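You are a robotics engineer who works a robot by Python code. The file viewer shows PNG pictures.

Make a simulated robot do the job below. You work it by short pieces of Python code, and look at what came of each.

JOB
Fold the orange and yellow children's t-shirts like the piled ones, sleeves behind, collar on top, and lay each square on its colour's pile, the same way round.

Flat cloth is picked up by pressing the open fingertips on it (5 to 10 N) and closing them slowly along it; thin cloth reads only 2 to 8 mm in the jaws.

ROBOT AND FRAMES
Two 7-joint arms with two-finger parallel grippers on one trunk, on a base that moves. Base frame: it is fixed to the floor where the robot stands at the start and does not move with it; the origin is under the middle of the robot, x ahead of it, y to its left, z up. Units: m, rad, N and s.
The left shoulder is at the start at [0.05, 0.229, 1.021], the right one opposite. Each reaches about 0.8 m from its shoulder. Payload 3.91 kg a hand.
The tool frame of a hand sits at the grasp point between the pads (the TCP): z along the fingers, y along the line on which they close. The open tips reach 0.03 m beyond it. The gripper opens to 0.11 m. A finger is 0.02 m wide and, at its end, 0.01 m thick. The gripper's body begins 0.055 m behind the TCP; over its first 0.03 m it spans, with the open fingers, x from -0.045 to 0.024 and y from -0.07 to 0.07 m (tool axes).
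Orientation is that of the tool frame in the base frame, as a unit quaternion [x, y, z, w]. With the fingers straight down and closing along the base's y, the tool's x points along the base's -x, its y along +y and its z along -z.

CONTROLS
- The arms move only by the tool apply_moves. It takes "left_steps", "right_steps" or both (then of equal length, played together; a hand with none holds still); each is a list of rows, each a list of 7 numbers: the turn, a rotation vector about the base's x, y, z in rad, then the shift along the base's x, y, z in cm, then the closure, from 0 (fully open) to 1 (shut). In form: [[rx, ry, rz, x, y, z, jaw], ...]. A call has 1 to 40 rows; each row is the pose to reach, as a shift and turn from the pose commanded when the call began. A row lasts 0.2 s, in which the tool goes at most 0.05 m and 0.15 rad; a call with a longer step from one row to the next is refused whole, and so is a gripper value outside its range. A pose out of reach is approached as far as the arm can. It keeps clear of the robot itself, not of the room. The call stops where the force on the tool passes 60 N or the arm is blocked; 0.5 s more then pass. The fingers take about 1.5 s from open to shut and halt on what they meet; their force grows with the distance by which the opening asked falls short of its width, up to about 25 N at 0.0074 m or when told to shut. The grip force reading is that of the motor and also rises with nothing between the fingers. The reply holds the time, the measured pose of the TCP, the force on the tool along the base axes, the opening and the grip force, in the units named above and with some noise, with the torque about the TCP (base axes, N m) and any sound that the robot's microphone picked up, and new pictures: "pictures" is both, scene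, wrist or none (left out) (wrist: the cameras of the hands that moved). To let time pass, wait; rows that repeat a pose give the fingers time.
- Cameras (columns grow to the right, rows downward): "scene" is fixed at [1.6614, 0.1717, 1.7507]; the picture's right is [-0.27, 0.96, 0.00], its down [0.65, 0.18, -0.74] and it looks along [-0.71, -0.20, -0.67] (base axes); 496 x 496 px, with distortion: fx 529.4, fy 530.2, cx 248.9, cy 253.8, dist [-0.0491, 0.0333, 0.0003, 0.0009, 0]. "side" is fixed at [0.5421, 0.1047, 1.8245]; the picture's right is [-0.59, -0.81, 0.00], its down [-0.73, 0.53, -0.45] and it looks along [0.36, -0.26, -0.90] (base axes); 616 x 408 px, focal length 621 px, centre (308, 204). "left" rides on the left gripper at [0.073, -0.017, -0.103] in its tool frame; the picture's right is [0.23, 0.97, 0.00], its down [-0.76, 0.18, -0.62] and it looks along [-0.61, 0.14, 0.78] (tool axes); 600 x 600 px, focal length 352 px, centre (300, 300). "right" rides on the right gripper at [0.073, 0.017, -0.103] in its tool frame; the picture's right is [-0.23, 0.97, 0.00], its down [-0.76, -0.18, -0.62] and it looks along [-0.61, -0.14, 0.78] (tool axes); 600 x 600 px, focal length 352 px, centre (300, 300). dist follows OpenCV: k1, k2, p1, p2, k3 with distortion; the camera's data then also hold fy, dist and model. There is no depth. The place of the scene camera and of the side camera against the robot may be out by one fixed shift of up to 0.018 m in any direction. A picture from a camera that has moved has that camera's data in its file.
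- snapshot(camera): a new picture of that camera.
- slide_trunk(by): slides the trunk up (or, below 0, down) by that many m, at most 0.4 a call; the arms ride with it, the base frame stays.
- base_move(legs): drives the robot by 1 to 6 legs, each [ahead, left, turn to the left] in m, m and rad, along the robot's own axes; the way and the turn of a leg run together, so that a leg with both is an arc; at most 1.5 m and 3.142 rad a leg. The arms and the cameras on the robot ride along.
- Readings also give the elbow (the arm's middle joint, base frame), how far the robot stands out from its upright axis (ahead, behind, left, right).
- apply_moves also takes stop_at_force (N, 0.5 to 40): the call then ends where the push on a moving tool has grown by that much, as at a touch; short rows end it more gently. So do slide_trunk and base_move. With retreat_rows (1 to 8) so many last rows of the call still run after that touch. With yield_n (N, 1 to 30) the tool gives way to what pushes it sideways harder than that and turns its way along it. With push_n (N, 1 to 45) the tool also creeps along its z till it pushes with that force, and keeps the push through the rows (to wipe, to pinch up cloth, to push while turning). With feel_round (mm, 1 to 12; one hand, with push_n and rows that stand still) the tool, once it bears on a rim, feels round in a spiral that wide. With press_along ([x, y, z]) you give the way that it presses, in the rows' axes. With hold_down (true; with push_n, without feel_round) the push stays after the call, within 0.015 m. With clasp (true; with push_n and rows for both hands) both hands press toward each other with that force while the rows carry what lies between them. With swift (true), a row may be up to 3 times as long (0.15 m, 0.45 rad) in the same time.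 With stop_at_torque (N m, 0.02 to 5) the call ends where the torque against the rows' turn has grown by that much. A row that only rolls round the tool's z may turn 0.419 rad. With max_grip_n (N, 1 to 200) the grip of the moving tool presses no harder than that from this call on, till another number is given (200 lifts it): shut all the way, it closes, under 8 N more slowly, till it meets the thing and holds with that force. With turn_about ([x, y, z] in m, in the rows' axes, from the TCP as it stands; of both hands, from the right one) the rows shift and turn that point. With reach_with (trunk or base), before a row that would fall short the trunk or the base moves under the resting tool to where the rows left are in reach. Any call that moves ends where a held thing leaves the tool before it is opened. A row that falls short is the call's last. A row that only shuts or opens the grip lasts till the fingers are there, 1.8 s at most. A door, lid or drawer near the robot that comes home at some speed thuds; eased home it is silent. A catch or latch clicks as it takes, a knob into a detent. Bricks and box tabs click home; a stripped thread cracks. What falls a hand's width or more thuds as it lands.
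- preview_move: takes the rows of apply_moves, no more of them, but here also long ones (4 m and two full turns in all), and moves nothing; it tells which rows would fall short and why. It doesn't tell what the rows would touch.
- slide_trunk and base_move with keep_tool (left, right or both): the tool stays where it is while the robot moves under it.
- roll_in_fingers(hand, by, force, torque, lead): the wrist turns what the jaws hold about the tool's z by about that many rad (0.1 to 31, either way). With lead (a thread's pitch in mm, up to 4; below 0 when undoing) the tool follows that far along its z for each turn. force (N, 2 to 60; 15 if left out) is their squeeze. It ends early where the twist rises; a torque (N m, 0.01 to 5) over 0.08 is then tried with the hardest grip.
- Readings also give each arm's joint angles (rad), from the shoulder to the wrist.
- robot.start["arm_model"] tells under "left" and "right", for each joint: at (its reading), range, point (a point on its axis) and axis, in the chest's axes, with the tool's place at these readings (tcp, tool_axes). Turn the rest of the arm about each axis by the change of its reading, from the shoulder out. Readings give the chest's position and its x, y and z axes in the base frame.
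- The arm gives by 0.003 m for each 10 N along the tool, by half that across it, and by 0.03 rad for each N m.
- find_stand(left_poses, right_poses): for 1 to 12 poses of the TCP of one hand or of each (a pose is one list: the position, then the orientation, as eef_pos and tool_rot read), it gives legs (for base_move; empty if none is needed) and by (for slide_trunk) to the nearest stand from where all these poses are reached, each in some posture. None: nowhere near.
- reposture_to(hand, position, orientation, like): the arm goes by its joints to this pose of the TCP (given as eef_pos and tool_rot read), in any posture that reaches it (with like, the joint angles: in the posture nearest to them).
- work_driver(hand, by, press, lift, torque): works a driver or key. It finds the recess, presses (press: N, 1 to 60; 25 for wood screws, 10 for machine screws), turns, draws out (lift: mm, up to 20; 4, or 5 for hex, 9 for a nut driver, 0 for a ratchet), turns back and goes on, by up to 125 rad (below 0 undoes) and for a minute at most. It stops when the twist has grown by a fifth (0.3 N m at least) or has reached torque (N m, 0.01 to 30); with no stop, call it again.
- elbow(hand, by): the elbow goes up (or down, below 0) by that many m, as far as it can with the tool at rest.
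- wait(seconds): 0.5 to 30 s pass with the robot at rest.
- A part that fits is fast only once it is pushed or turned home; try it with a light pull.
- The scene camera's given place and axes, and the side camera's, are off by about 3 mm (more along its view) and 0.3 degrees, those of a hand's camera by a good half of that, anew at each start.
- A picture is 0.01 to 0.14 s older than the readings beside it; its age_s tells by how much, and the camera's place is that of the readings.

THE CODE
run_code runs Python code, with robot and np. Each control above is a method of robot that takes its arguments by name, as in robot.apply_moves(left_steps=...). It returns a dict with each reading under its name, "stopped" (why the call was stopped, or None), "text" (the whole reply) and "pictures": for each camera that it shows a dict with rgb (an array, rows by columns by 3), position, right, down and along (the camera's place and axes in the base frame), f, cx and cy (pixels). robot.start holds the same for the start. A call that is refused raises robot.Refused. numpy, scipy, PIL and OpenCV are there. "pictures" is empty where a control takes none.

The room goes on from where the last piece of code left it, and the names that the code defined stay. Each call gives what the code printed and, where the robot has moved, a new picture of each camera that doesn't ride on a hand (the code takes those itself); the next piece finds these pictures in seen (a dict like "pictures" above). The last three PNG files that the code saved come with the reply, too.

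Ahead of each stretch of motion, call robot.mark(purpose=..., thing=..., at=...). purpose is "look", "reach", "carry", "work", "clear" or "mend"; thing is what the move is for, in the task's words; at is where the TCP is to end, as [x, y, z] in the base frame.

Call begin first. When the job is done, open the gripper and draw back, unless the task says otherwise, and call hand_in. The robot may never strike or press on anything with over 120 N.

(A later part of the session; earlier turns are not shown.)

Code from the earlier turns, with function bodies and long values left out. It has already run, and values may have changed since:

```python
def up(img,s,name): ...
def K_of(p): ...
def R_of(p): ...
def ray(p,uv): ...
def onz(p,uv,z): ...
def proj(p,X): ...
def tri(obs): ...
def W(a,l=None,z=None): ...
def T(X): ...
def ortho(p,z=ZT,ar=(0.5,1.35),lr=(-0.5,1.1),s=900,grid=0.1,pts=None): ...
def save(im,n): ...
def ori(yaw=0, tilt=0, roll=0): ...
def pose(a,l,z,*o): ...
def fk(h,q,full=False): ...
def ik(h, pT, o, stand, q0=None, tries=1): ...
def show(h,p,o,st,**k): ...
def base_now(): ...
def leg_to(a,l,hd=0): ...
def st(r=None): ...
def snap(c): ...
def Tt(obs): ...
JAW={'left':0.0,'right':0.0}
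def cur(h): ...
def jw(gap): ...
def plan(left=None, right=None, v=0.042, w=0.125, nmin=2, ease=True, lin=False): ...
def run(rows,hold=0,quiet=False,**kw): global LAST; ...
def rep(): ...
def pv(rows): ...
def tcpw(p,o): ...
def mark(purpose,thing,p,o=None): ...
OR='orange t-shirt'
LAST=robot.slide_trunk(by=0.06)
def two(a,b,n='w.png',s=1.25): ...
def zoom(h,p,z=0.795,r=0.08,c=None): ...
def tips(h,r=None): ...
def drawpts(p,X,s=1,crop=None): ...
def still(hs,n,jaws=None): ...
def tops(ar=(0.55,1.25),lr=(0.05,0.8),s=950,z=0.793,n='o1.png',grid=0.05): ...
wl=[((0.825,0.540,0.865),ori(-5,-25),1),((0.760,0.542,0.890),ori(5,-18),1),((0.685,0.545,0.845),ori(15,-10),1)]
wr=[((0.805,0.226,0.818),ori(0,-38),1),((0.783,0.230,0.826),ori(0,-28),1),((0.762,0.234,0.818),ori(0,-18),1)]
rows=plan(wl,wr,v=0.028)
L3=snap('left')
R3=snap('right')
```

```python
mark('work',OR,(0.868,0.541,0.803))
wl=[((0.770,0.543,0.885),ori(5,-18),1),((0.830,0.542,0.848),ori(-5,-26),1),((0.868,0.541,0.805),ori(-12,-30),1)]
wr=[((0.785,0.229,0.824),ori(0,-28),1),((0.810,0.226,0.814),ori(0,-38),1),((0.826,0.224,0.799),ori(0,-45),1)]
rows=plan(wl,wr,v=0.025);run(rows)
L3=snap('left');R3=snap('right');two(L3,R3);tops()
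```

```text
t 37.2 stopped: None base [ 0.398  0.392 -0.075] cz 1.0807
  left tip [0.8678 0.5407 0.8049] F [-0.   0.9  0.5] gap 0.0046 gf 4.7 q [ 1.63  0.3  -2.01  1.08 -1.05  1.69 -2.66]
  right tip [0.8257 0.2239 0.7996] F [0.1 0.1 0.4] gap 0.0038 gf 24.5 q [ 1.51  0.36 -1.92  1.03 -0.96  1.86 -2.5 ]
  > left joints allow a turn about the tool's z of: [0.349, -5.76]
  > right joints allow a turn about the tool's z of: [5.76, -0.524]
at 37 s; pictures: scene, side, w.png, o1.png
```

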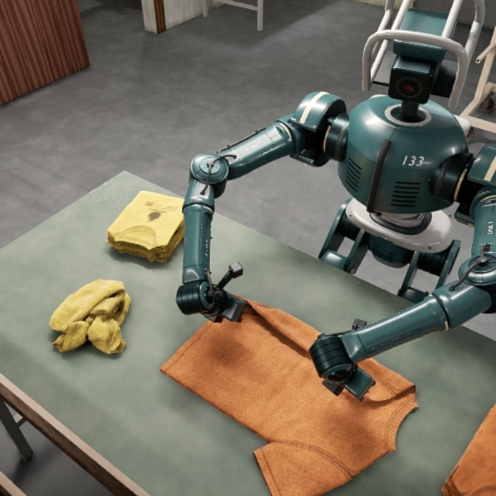

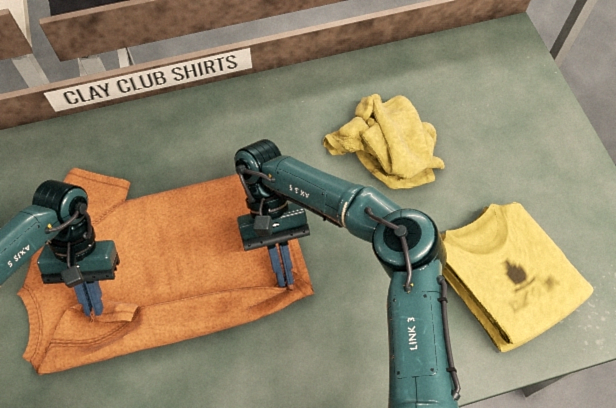

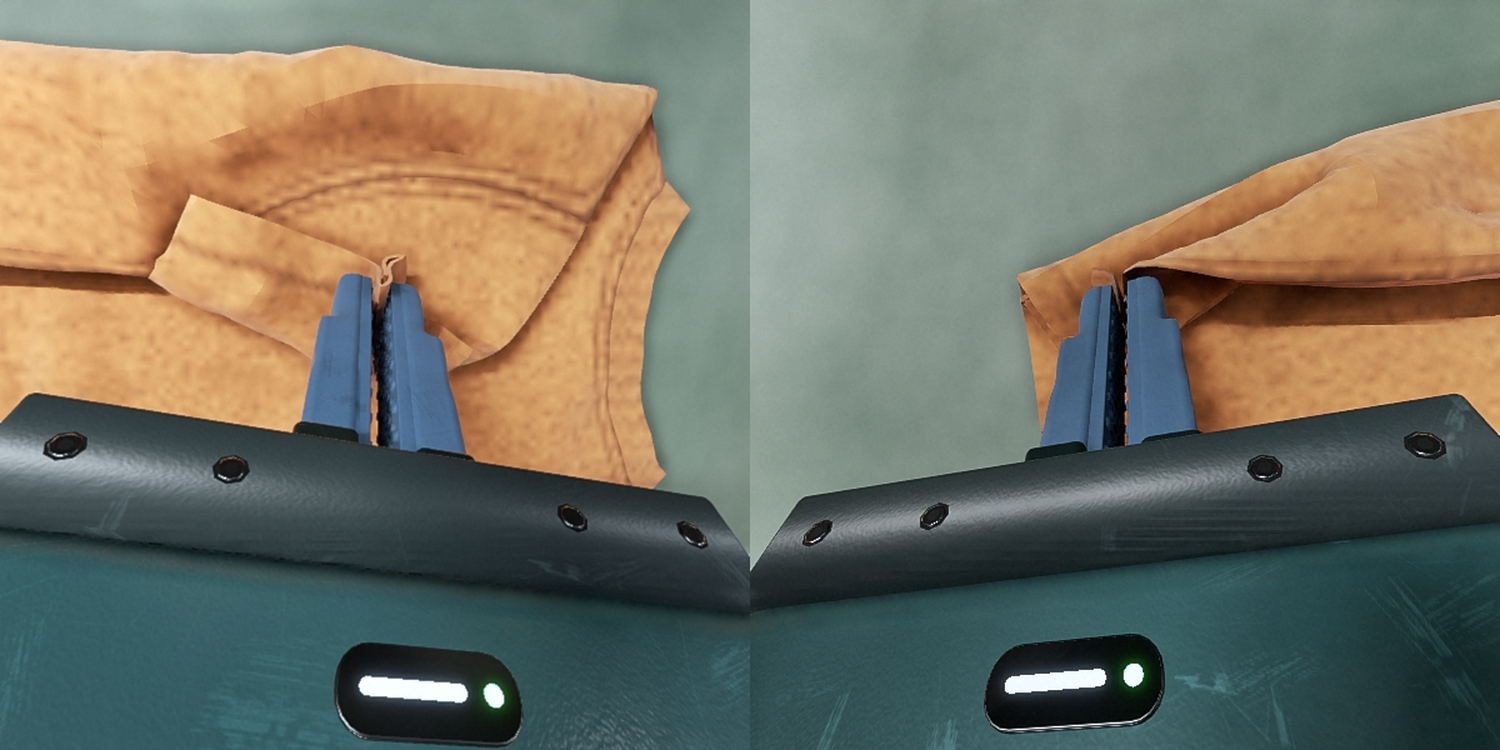

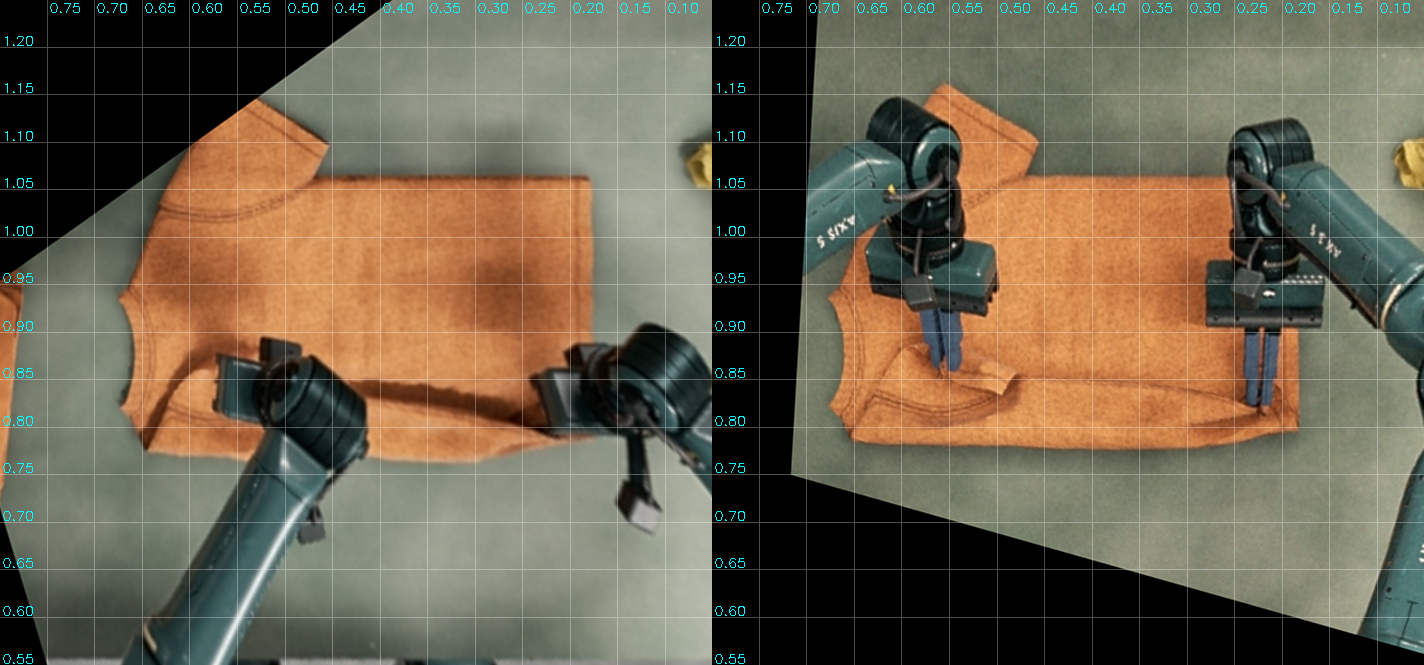

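```python
mark('clear',OR,(0.90,0.541,0.85))
run(still(['left','right'],1,[jw(0.03)]),quiet=True)
oL=ori(-8,33);oR=ori(0,17)
mark('reach',OR,(1.13,0.539,0.81),oL)
wl=[((0.905,0.541,0.845),ori(-10,-18),None),((1.03,0.54,0.87),ori(-8,15),None),((1.128,0.539,0.815),oL,None)]
wr=[((0.862,0.222,0.835),ori(0,-33),None),((0.97,0.212,0.86),ori(0,-3),None),((1.050,0.206,0.812),oR,None)]
rows=plan(wl,wr);pv(rows);run(rows)
L3=snap('left');R3=snap('right');two(L3,R3);tops()
save(np.hstack([zoom('left',L3,0.785,0.1),zoom('right',R3,0.785,0.1)]),'z.png')
```

```text
rows 11 preview: every row is in reach
t 40.8 stopped: None base [ 0.398  0.392 -0.075] cz 1.0809
  left tip [1.1275 0.5382 0.815 ] F [-1.7 -0.7  0.5] gap 0.0296 gf 0.1 q [ 1.6   0.27 -2.    0.86 -1.58  0.76 -2.57]
  right tip [1.0503 0.2064 0.8119] F [-0.4 -0.3 -0.1] gap 0.0298 gf 0.0 q [ 1.65  0.42 -1.95  1.08 -1.53  1.07 -2.45]
  > left joints allow a turn about the tool's z of: [0.349, -5.585]
  > right joints allow a turn about the tool's z of: [5.411, -0.524]
at 41 s; pictures: scene, side, w.png, o1.png, z.png
```

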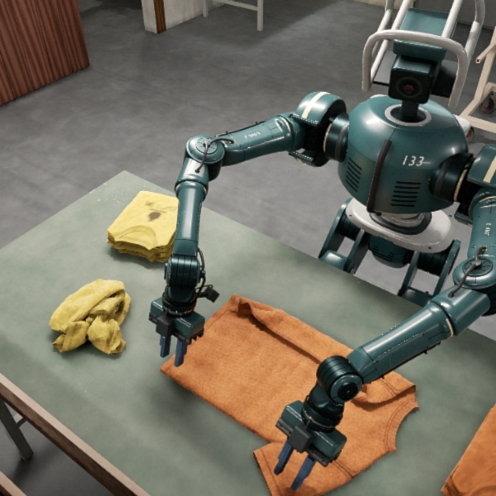

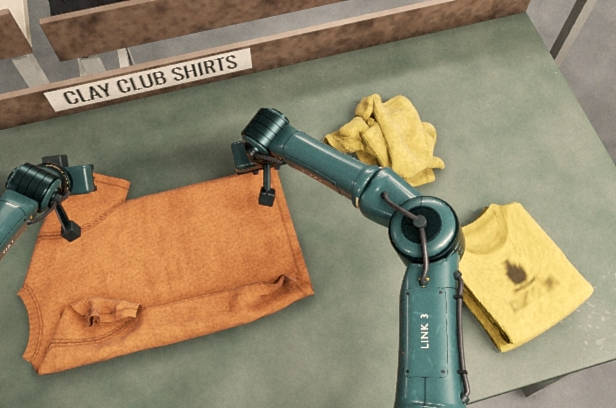

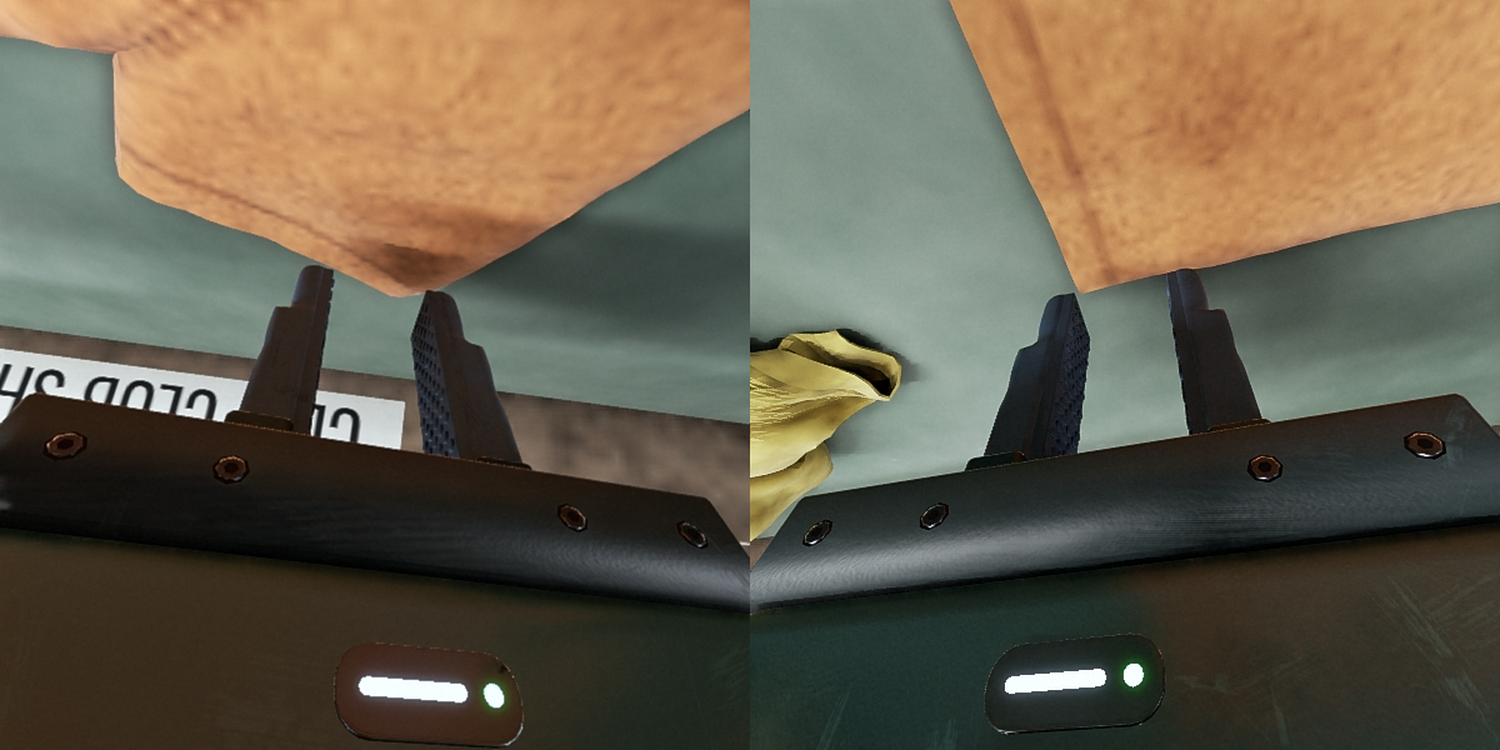

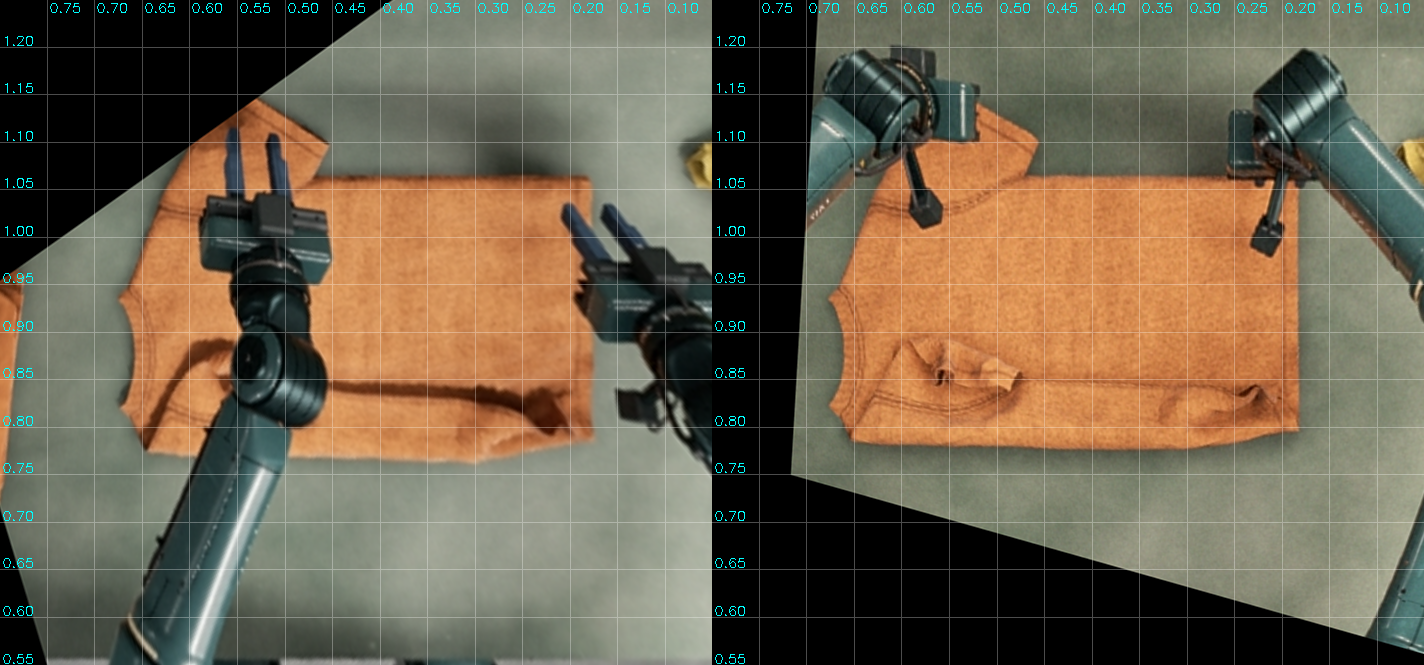

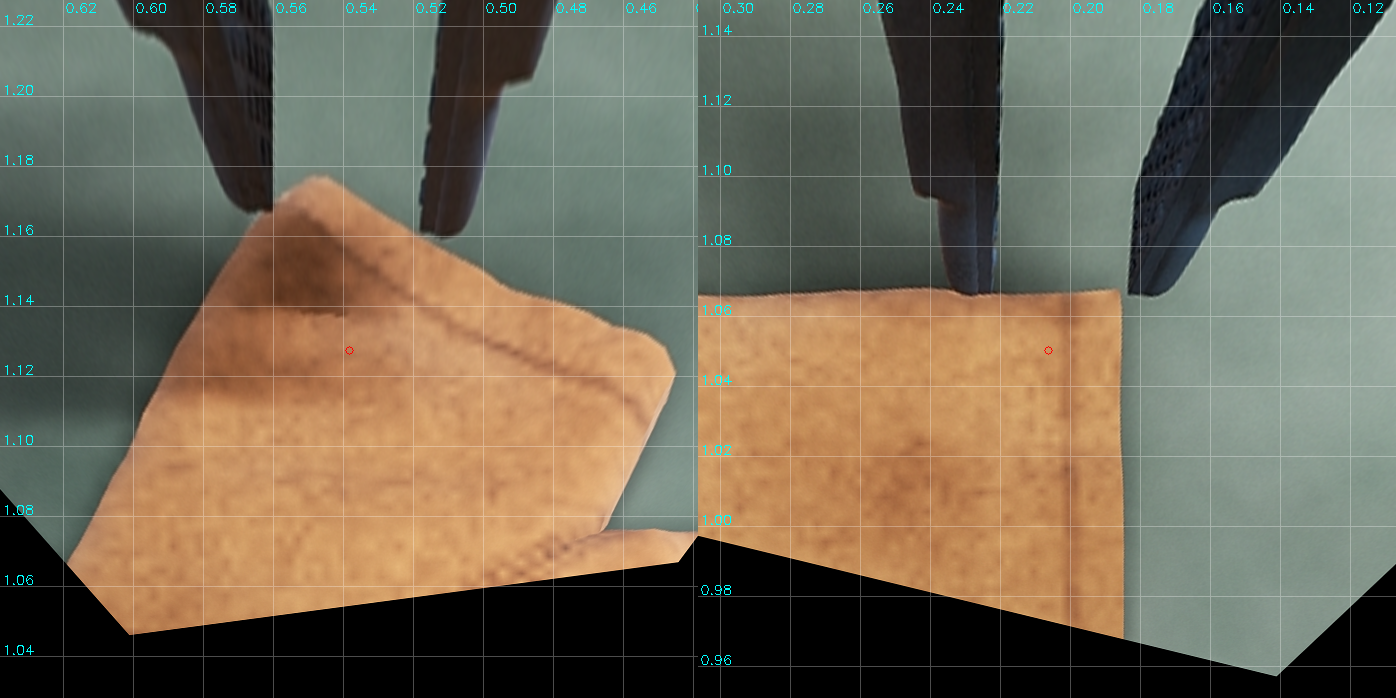

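```python
def press(hs,f=7,n=5,maxtry=3):
    for i in range(maxtry):
        run(still(hs,n),quiet=True,push_n=f,press_along=[0,0,-1])
        if all(LAST[h+'_force'][2]>0.6*f for h in hs): return True
        n=4
    return False
def shut(shifts,f=7,n=6):
    rows={}
    for h,d in shifts.items():
        d=W(d)*100;j0=JAW[h]
        rr=[[0,0,0,*(d*(i+1)/n),j0+(1-j0)*(i+1)/n] for i in range(n)]
        rows[h+'_steps']=[[float(x) for x in r_] for r_ in rr+[rr[-1]]*3]
    return run(rows,push_n=f,press_along=[0,0,-1])
mark('reach',OR,(1.14,0.536,0.788),oL)
run(plan(left=[((1.140,0.536,0.793),oL,None)],right=[((1.054,0.207,0.788),oR,None)],v=0.02),quiet=True)
ok=press(['left','right']);rep()
if ok: shut({'left':(0,-0.009,0),'right':(0,0.009,0)})
L3=snap('left');R3=snap('right');two(L3,R3);tops()
```

```text
t 43.1 stopped: None base [ 0.398  0.392 -0.075] cz 1.0809
  left tip [1.1405 0.5362 0.7886] F [-2.8 -0.8  7.3] gap 0.0296 gf 0.1 q [ 1.51  0.2  -1.96  0.68 -1.54  0.73 -2.7 ]
  right tip [1.0538 0.2068 0.781 ] F [-1.  -0.8  7.8] gap 0.0298 gf 0.1 q [ 1.59  0.39 -1.95  1.02 -1.55  1.02 -2.46]
  > left_mean force: [-2.08, -0.28, 3.64]
  > right_mean force: [-0.48, -0.29, 2.75]
  > left joints allow a turn about the tool's z of: [0.175, -5.76]
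  > right joints allow a turn about the tool's z of: [5.411, -0.524]
t 45.1 stopped: None base [ 0.398  0.392 -0.075] cz 1.0808
  left tip [1.1412 0.5289 0.7888] F [-1.8  0.1  7. ] gap 0.0044 gf 2.9 q [ 1.51  0.18 -1.96  0.66 -1.54  0.73 -2.68]
  right tip [1.0541 0.2154 0.7812] F [-0.7 -1.   7.2] gap 0.004 gf 24.3 q [ 1.58  0.37 -1.95  1.01 -1.55  1.02 -2.45]
  > left_mean force: [-1.72, 0.73, 6.99]
  > right_mean force: [-0.93, -1.13, 6.83]
  > left joints allow a turn about the tool's z of: [0.175, -5.585]
  > right joints allow a turn about the tool's z of: [5.411, -0.524]
at 45 s; pictures: scene, side, w.png, o1.png
```

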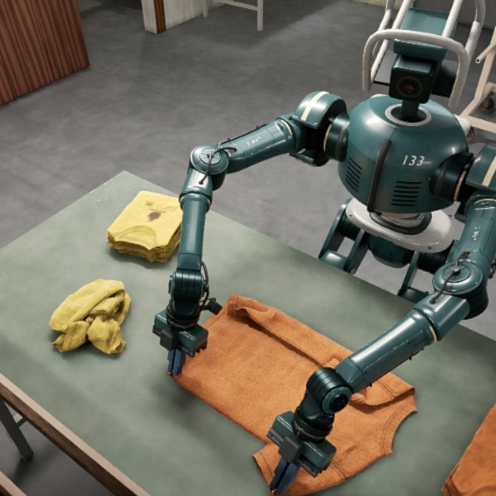

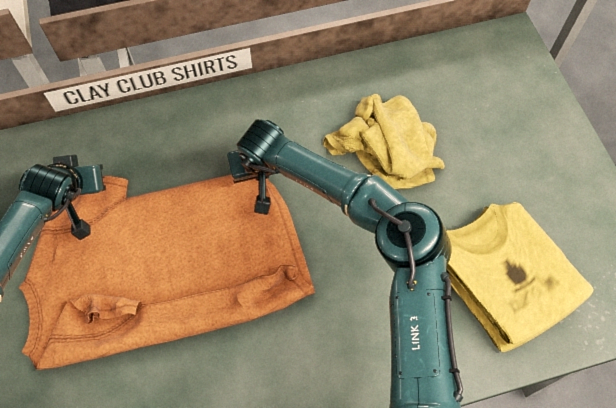

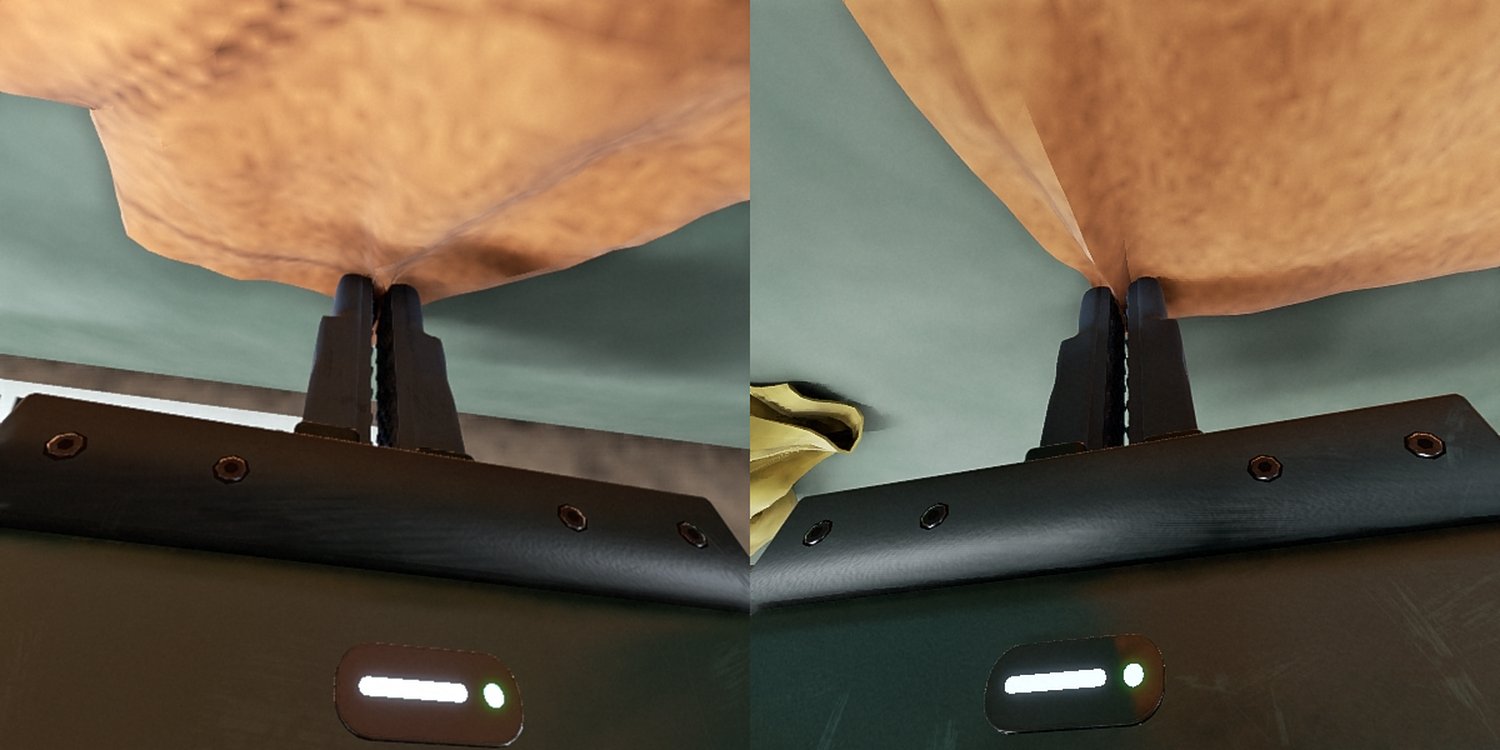

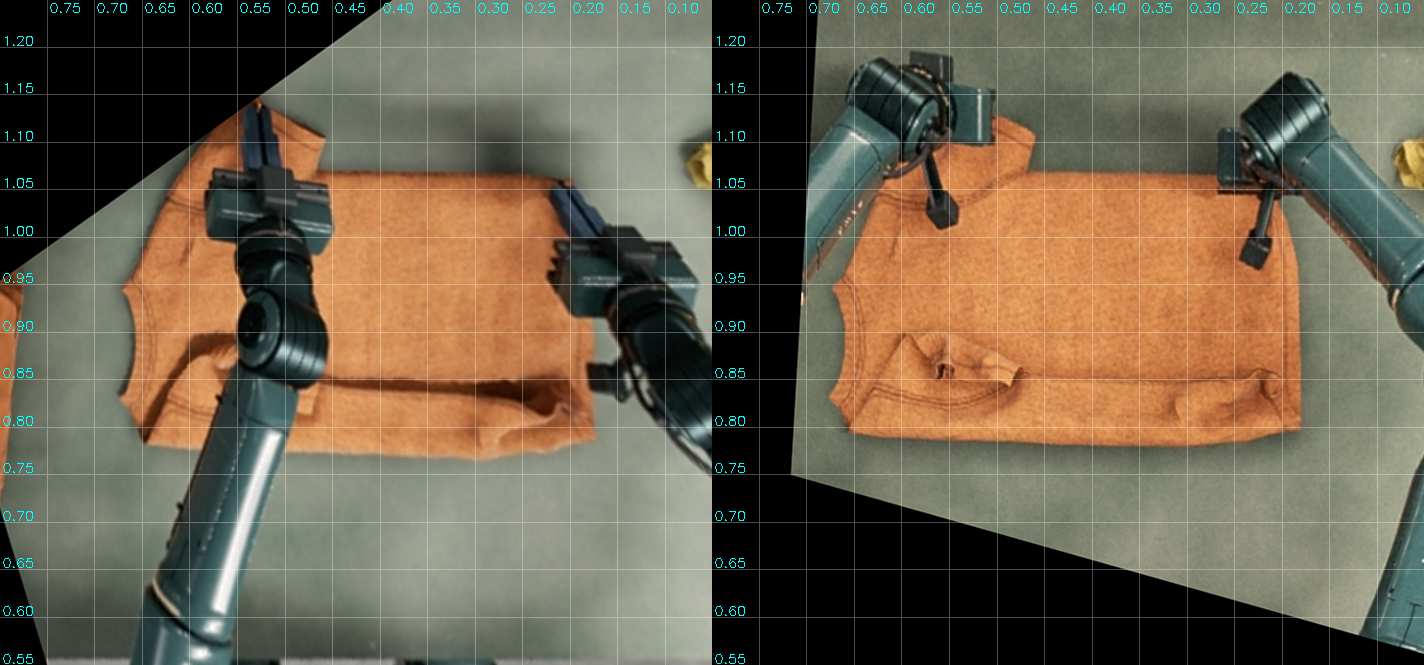

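```python
mark('work',OR,(0.912,0.539,0.808),ori(0,47))
wl=[((1.110,0.533,0.830),ori(-8,35),1),((1.050,0.537,0.872),ori(-5,39),1),((1.000,0.539,0.888),ori(0,42),1),((0.948,0.539,0.850),ori(4,45),1),((0.914,0.539,0.810),ori(8,47),1)]
wr=[((1.040,0.216,0.797),ori(0,22),1),((1.010,0.218,0.817),ori(0,29),1),((0.980,0.219,0.826),ori(0,35),1),((0.952,0.218,0.816),ori(0,41),1),((0.935,0.217,0.801),ori(0,46),1)]
rows=plan(wl,wr,v=0.025);pv(rows);run(rows)
L3=snap('left');R3=snap('right');two(L3,R3);tops()
```

```text
rows 14 preview: every row is in reach
t 48.5 stopped: None base [ 0.398  0.392 -0.075] cz 1.0794
  left tip [0.9134 0.5382 0.8061] F [-1.  -1.1  1.5] gap 0.0029 gf 24.9 q [ 1.74  0.56 -2.2   2.07 -2.58  1.25 -1.12]
  right tip [0.9345 0.2172 0.7965] F [0.  0.  0.3] gap 0.004 gf 24.9 q [ 1.66  0.73 -2.13  2.02 -2.65  1.06 -1.37]
  > left joints allow a turn about the tool's z of: [2.094, -4.712]
  > right joints allow a turn about the tool's z of: [5.061, -1.92]
at 49 s; pictures: scene, side, w.png, o1.png
```

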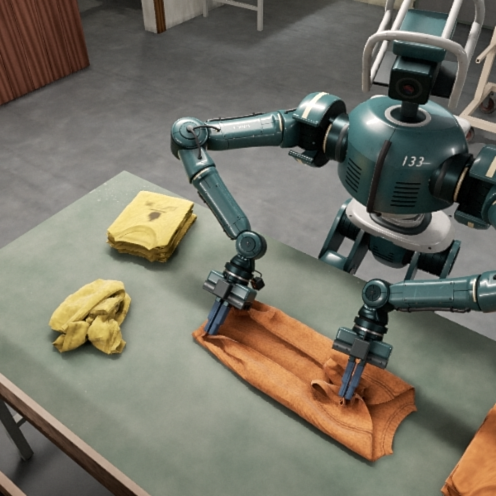

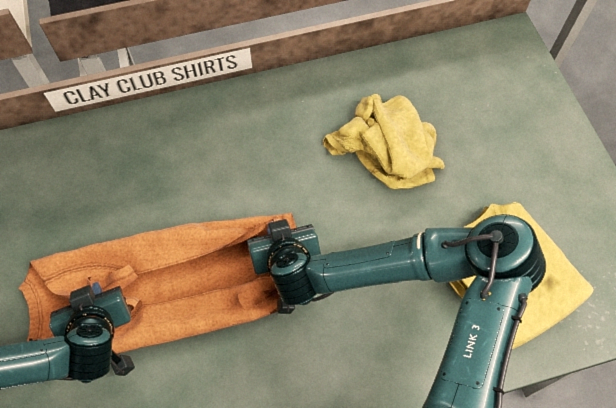

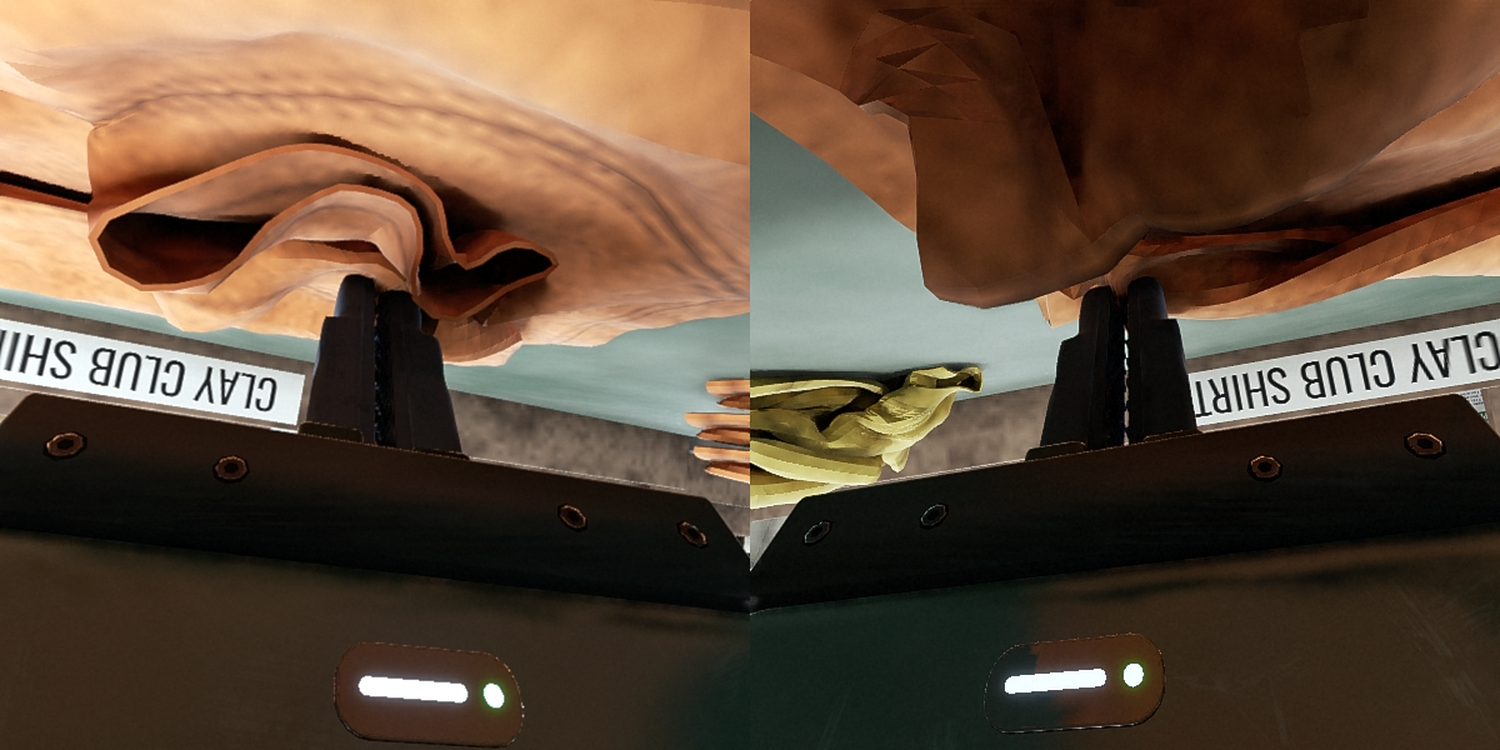

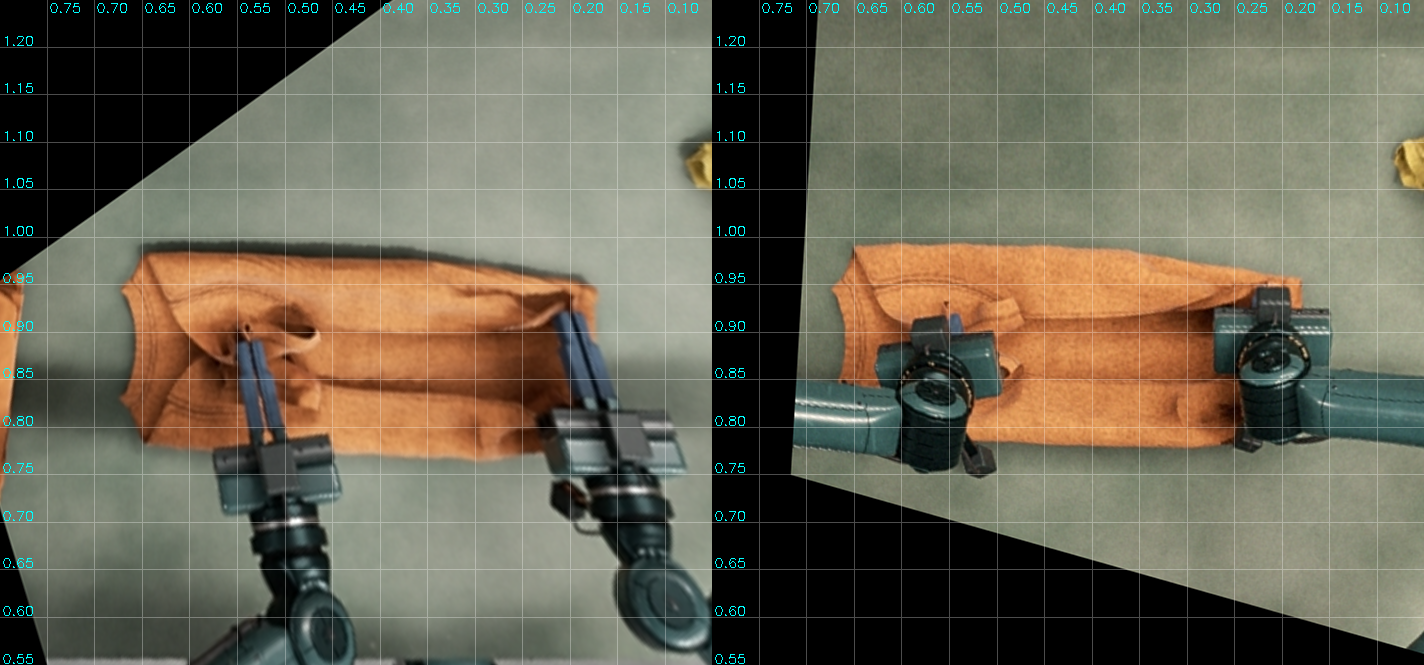

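```python
mark('clear',OR,(0.89,0.50,0.88),ori(0,35))
run(still(['left','right'],1,[jw(0.034)]),quiet=True)
wl=[((0.885,0.535,0.845),ori(6,42),None),((0.90,0.47,0.89),ori(0,30),None),((0.93,0.40,0.89),ori(0,24),None)]
wr=[((0.905,0.215,0.830),ori(0,42),None),((0.85,0.20,0.86),ori(0,40),None),((0.815,0.195,0.86),ori(0,40),None)]
rows=plan(wl,wr);pv(rows);run(rows)
L3=snap('left');R3=snap('right');two(L3,R3);tops()
```

```text
rows 7 preview: every row is in reach
t 51.2 stopped: None base [ 0.398  0.392 -0.075] cz 1.0806
  left tip [0.929  0.3995 0.8894] F [-1.4 -0.9  0.5] gap 0.0338 gf 0.1 q [ 1.88  0.23 -1.92  1.62 -1.7   1.2  -1.72]
  right tip [0.8157 0.1951 0.8596] F [-0.5 -0.4 -0.4] gap 0.0338 gf 0.0 q [ 1.88  0.96 -2.14  2.49 -2.46  1.28 -1.4 ]
  > left joints allow a turn about the tool's z of: [1.222, -5.236]
  > right joints allow a turn about the tool's z of: [5.411, -1.92]
at 51 s; pictures: scene, side, w.png, o1.png
```

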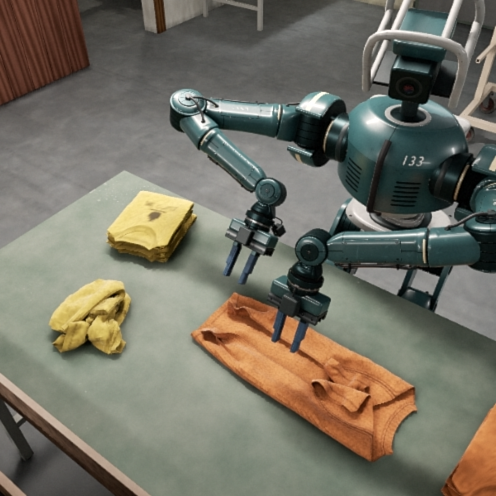

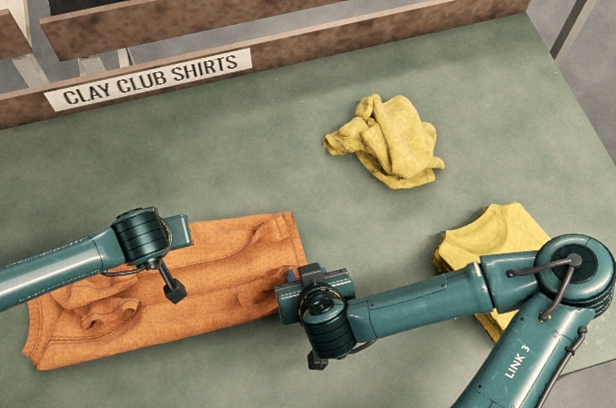

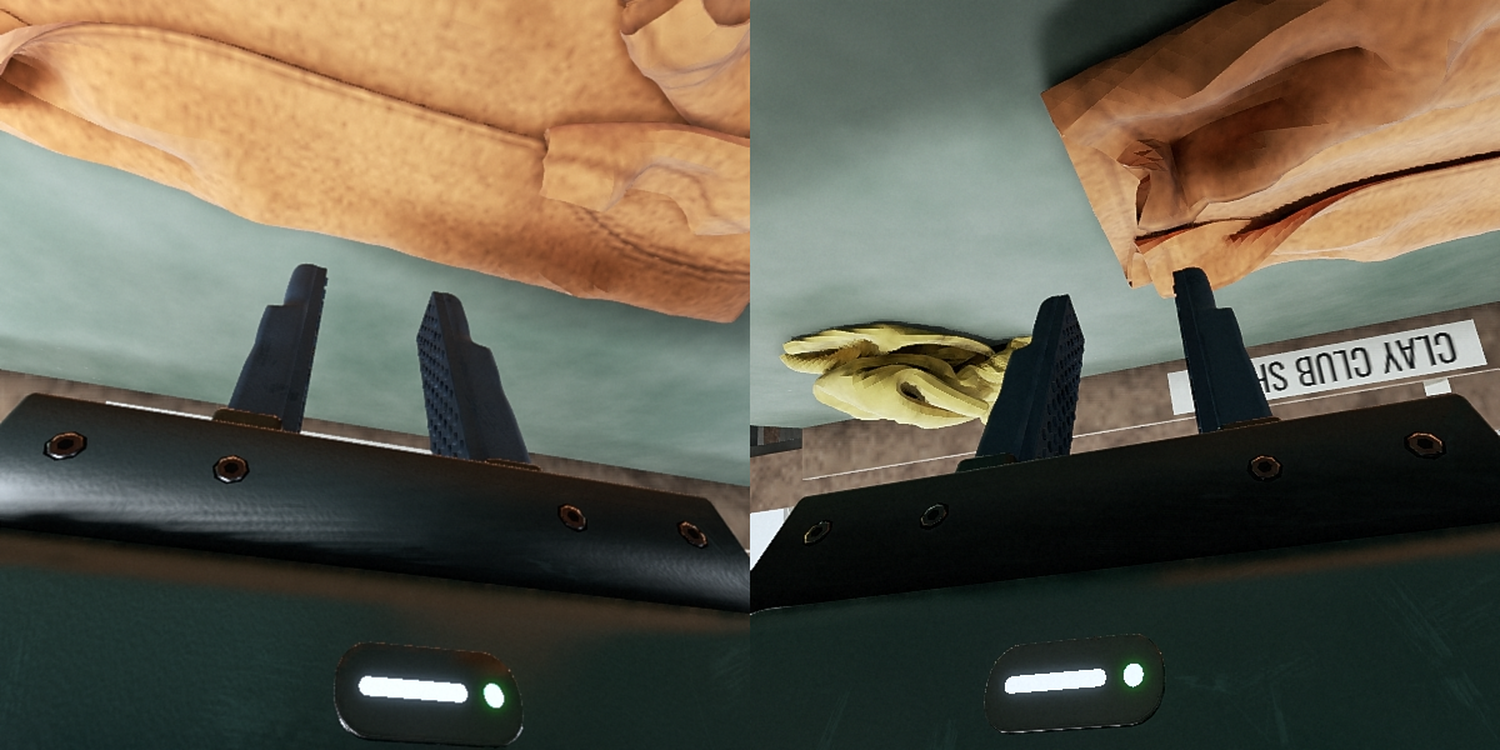

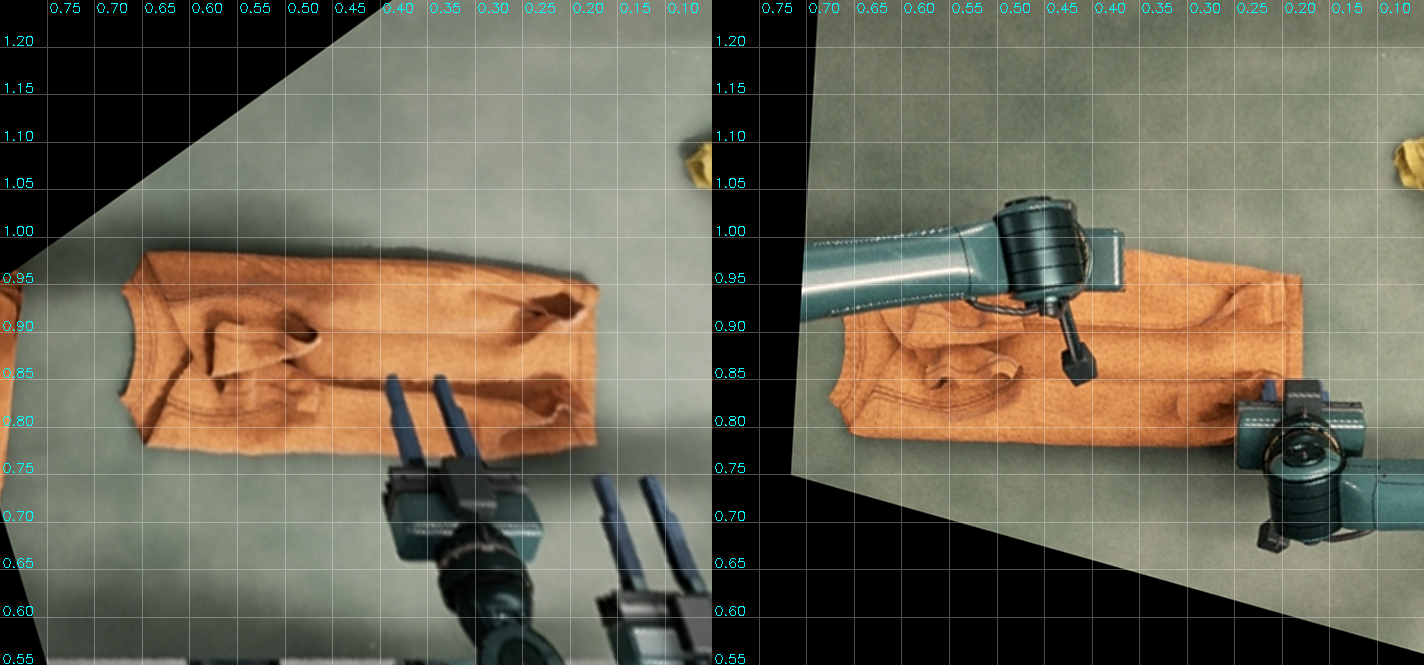

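```python
for tl,tr in [(20,40),(24,42),(27,44)]:
    wl=[((0.95,0.26,0.85),ori(0,tl),None),((0.952,0.205,0.79),ori(0,tl),None)]
    wr=[((0.812,0.2,0.83),ori(0,tr),None),((0.812,0.205,0.79),ori(0,tr),None)]
    print(tl,tr);pv(plan(wl,wr))
stn=(0.398,0.53,0,1.08)
show('right',(0.812,0.60,0.845),(0,35),stn);show('left',(0.955,0.60,0.845),(0,15),stn)
show('right',(0.81,0.44,0.815),(0,25),stn);show('left',(0.97,0.44,0.815),(0,20),stn)
```

```text
20 40
rows 7 preview: left hand would fall short: row 6, 7 (row 6: joint 2 at its end (1 is at the shoulder); short by 0.014 m and 0.0 rad; no clear posture reaches the last pose from here; it does with the base 0.0 m ahead and -0.1 to the left; it does with the tool turned by [-0.227, -0.122, -0.07] rad about the base axes; with reach_with the robot looks for a place from which the rows are in reach)
24 42
rows 7 preview: left hand would fall short: row 6, 7 (row 6: joint 2 at its end (1 is at the shoulder); short by 0.004 m and 0.0 rad; no clear posture reaches the last pose from here; it does with the base 0.0 m ahead and -0.1 to the left; it does with the tool turned by [-0.227, 0.087, -0.105] rad about the base axes; with reach_with the robot looks for a place from which the rows are in reach)
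27 44
rows 7 preview: left hand would fall short: row 7 (row 7: joint 2 at its end (1 is at the shoulder); short by 0.007 m and 0.0 rad; the last pose is in reach with the trunk moved by -0.05 m; with reach_with the robot looks for a place from which the rows are in reach)
right (0.812, 0.6, 0.845) (0, 35) (0.398, 0.53, 0, 1.08) err 0.000 0.00 [ 1.71 -0.02 -1.94  1.84 -2.13  1.39 -1.14] elbow [0.76 0.33 1.11]
left (0.955, 0.6, 0.845) (0, 15) (0.398, 0.53, 0, 1.08) err 0.000 0.00 [ 1.87  0.24 -2.2   1.43 -1.42  0.96 -2.01] elbow [0.74 0.82 1.16]
right (0.81, 0.44, 0.815) (0, 25) (0.398, 0.53, 0, 1.08) err 0.000 0.00 [ 1.61  0.55 -1.95  2.14 -2.19  1.3  -1.39] elbow [0.72 0.16 1.08]
left (0.97, 0.44, 0.815) (0, 20) (0.398, 0.53, 0, 1.08) err 0.000 0.00 [ 1.73 -0.27 -2.25  0.92 -1.32  0.96 -1.96] elbow [0.74 0.66 1.11]
at 51 s; pictures: scene, side
```

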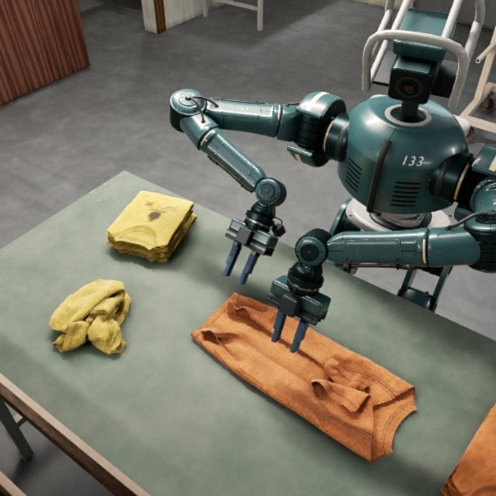

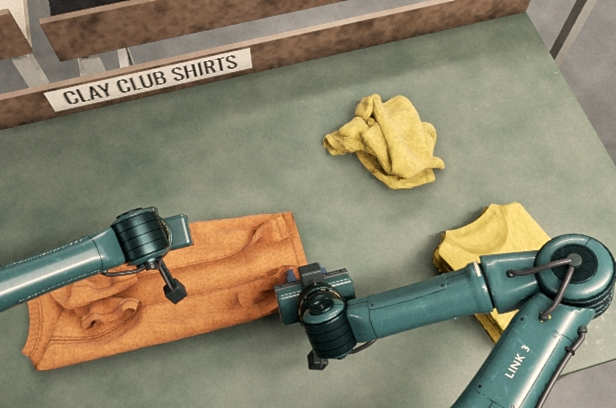

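```python
oL=ori(0,18);oR=ori(0,40)
mark('reach',OR,(0.95,0.205,0.81),oL)
LAST=robot.base_move(legs=[leg_to(0.398,0.28,0)],keep_tool='right');rep()
wl=[((0.950,0.225,0.86),oL,jw(0.034)),((0.951,0.204,0.82),oL,None)]
wr=[((0.812,0.2,0.84),oR,jw(0.034)),((0.811,0.202,0.82),oR,None)]
rows=plan(wl,wr);r=pv(rows)
if 'every row' in r['text']:
    run(rows)
    L3=snap('left');R3=snap('right');two(L3,R3)
    save(np.hstack([zoom('left',L3,0.788,0.08),zoom('right',R3,0.788,0.08)]),'z.png')
```

```text
t 54.1 stopped: None base [0.39  0.277 0.211] cz 1.0805
  left tip [0.9285 0.2898 0.8895] F [-1.1 -0.7  0.7] gap 0.0338 gf 0.0 q [ 1.88  0.24 -1.92  1.62 -1.7   1.2  -1.72]
  right tip [0.8148 0.1965 0.8598] F [-0.4 -0.5 -0.4] gap 0.0338 gf 0.0 q [ 1.77  0.49 -1.97  2.34 -2.33  1.48 -1.16]
rows 5 preview: every row is in reach
t 55.6 stopped: None base [0.39  0.277 0.211] cz 1.0805
  left tip [0.9509 0.2037 0.8201] F [-1.1 -0.3  0.9] gap 0.0338 gf 0.1 q [ 1.68 -0.09 -1.92  1.14 -1.63  1.19 -1.87]
  right tip [0.8106 0.2019 0.8197] F [-0.3 -0.2 -0.2] gap 0.0338 gf 0.1 q [ 1.68  0.45 -2.04  2.31 -2.46  1.48 -1.1 ]
  > left joints allow a turn about the tool's z of: [1.047, -4.887]
  > right joints allow a turn about the tool's z of: [4.712, -2.443]
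at 56 s; pictures: scene, side, w.png, z.png
```

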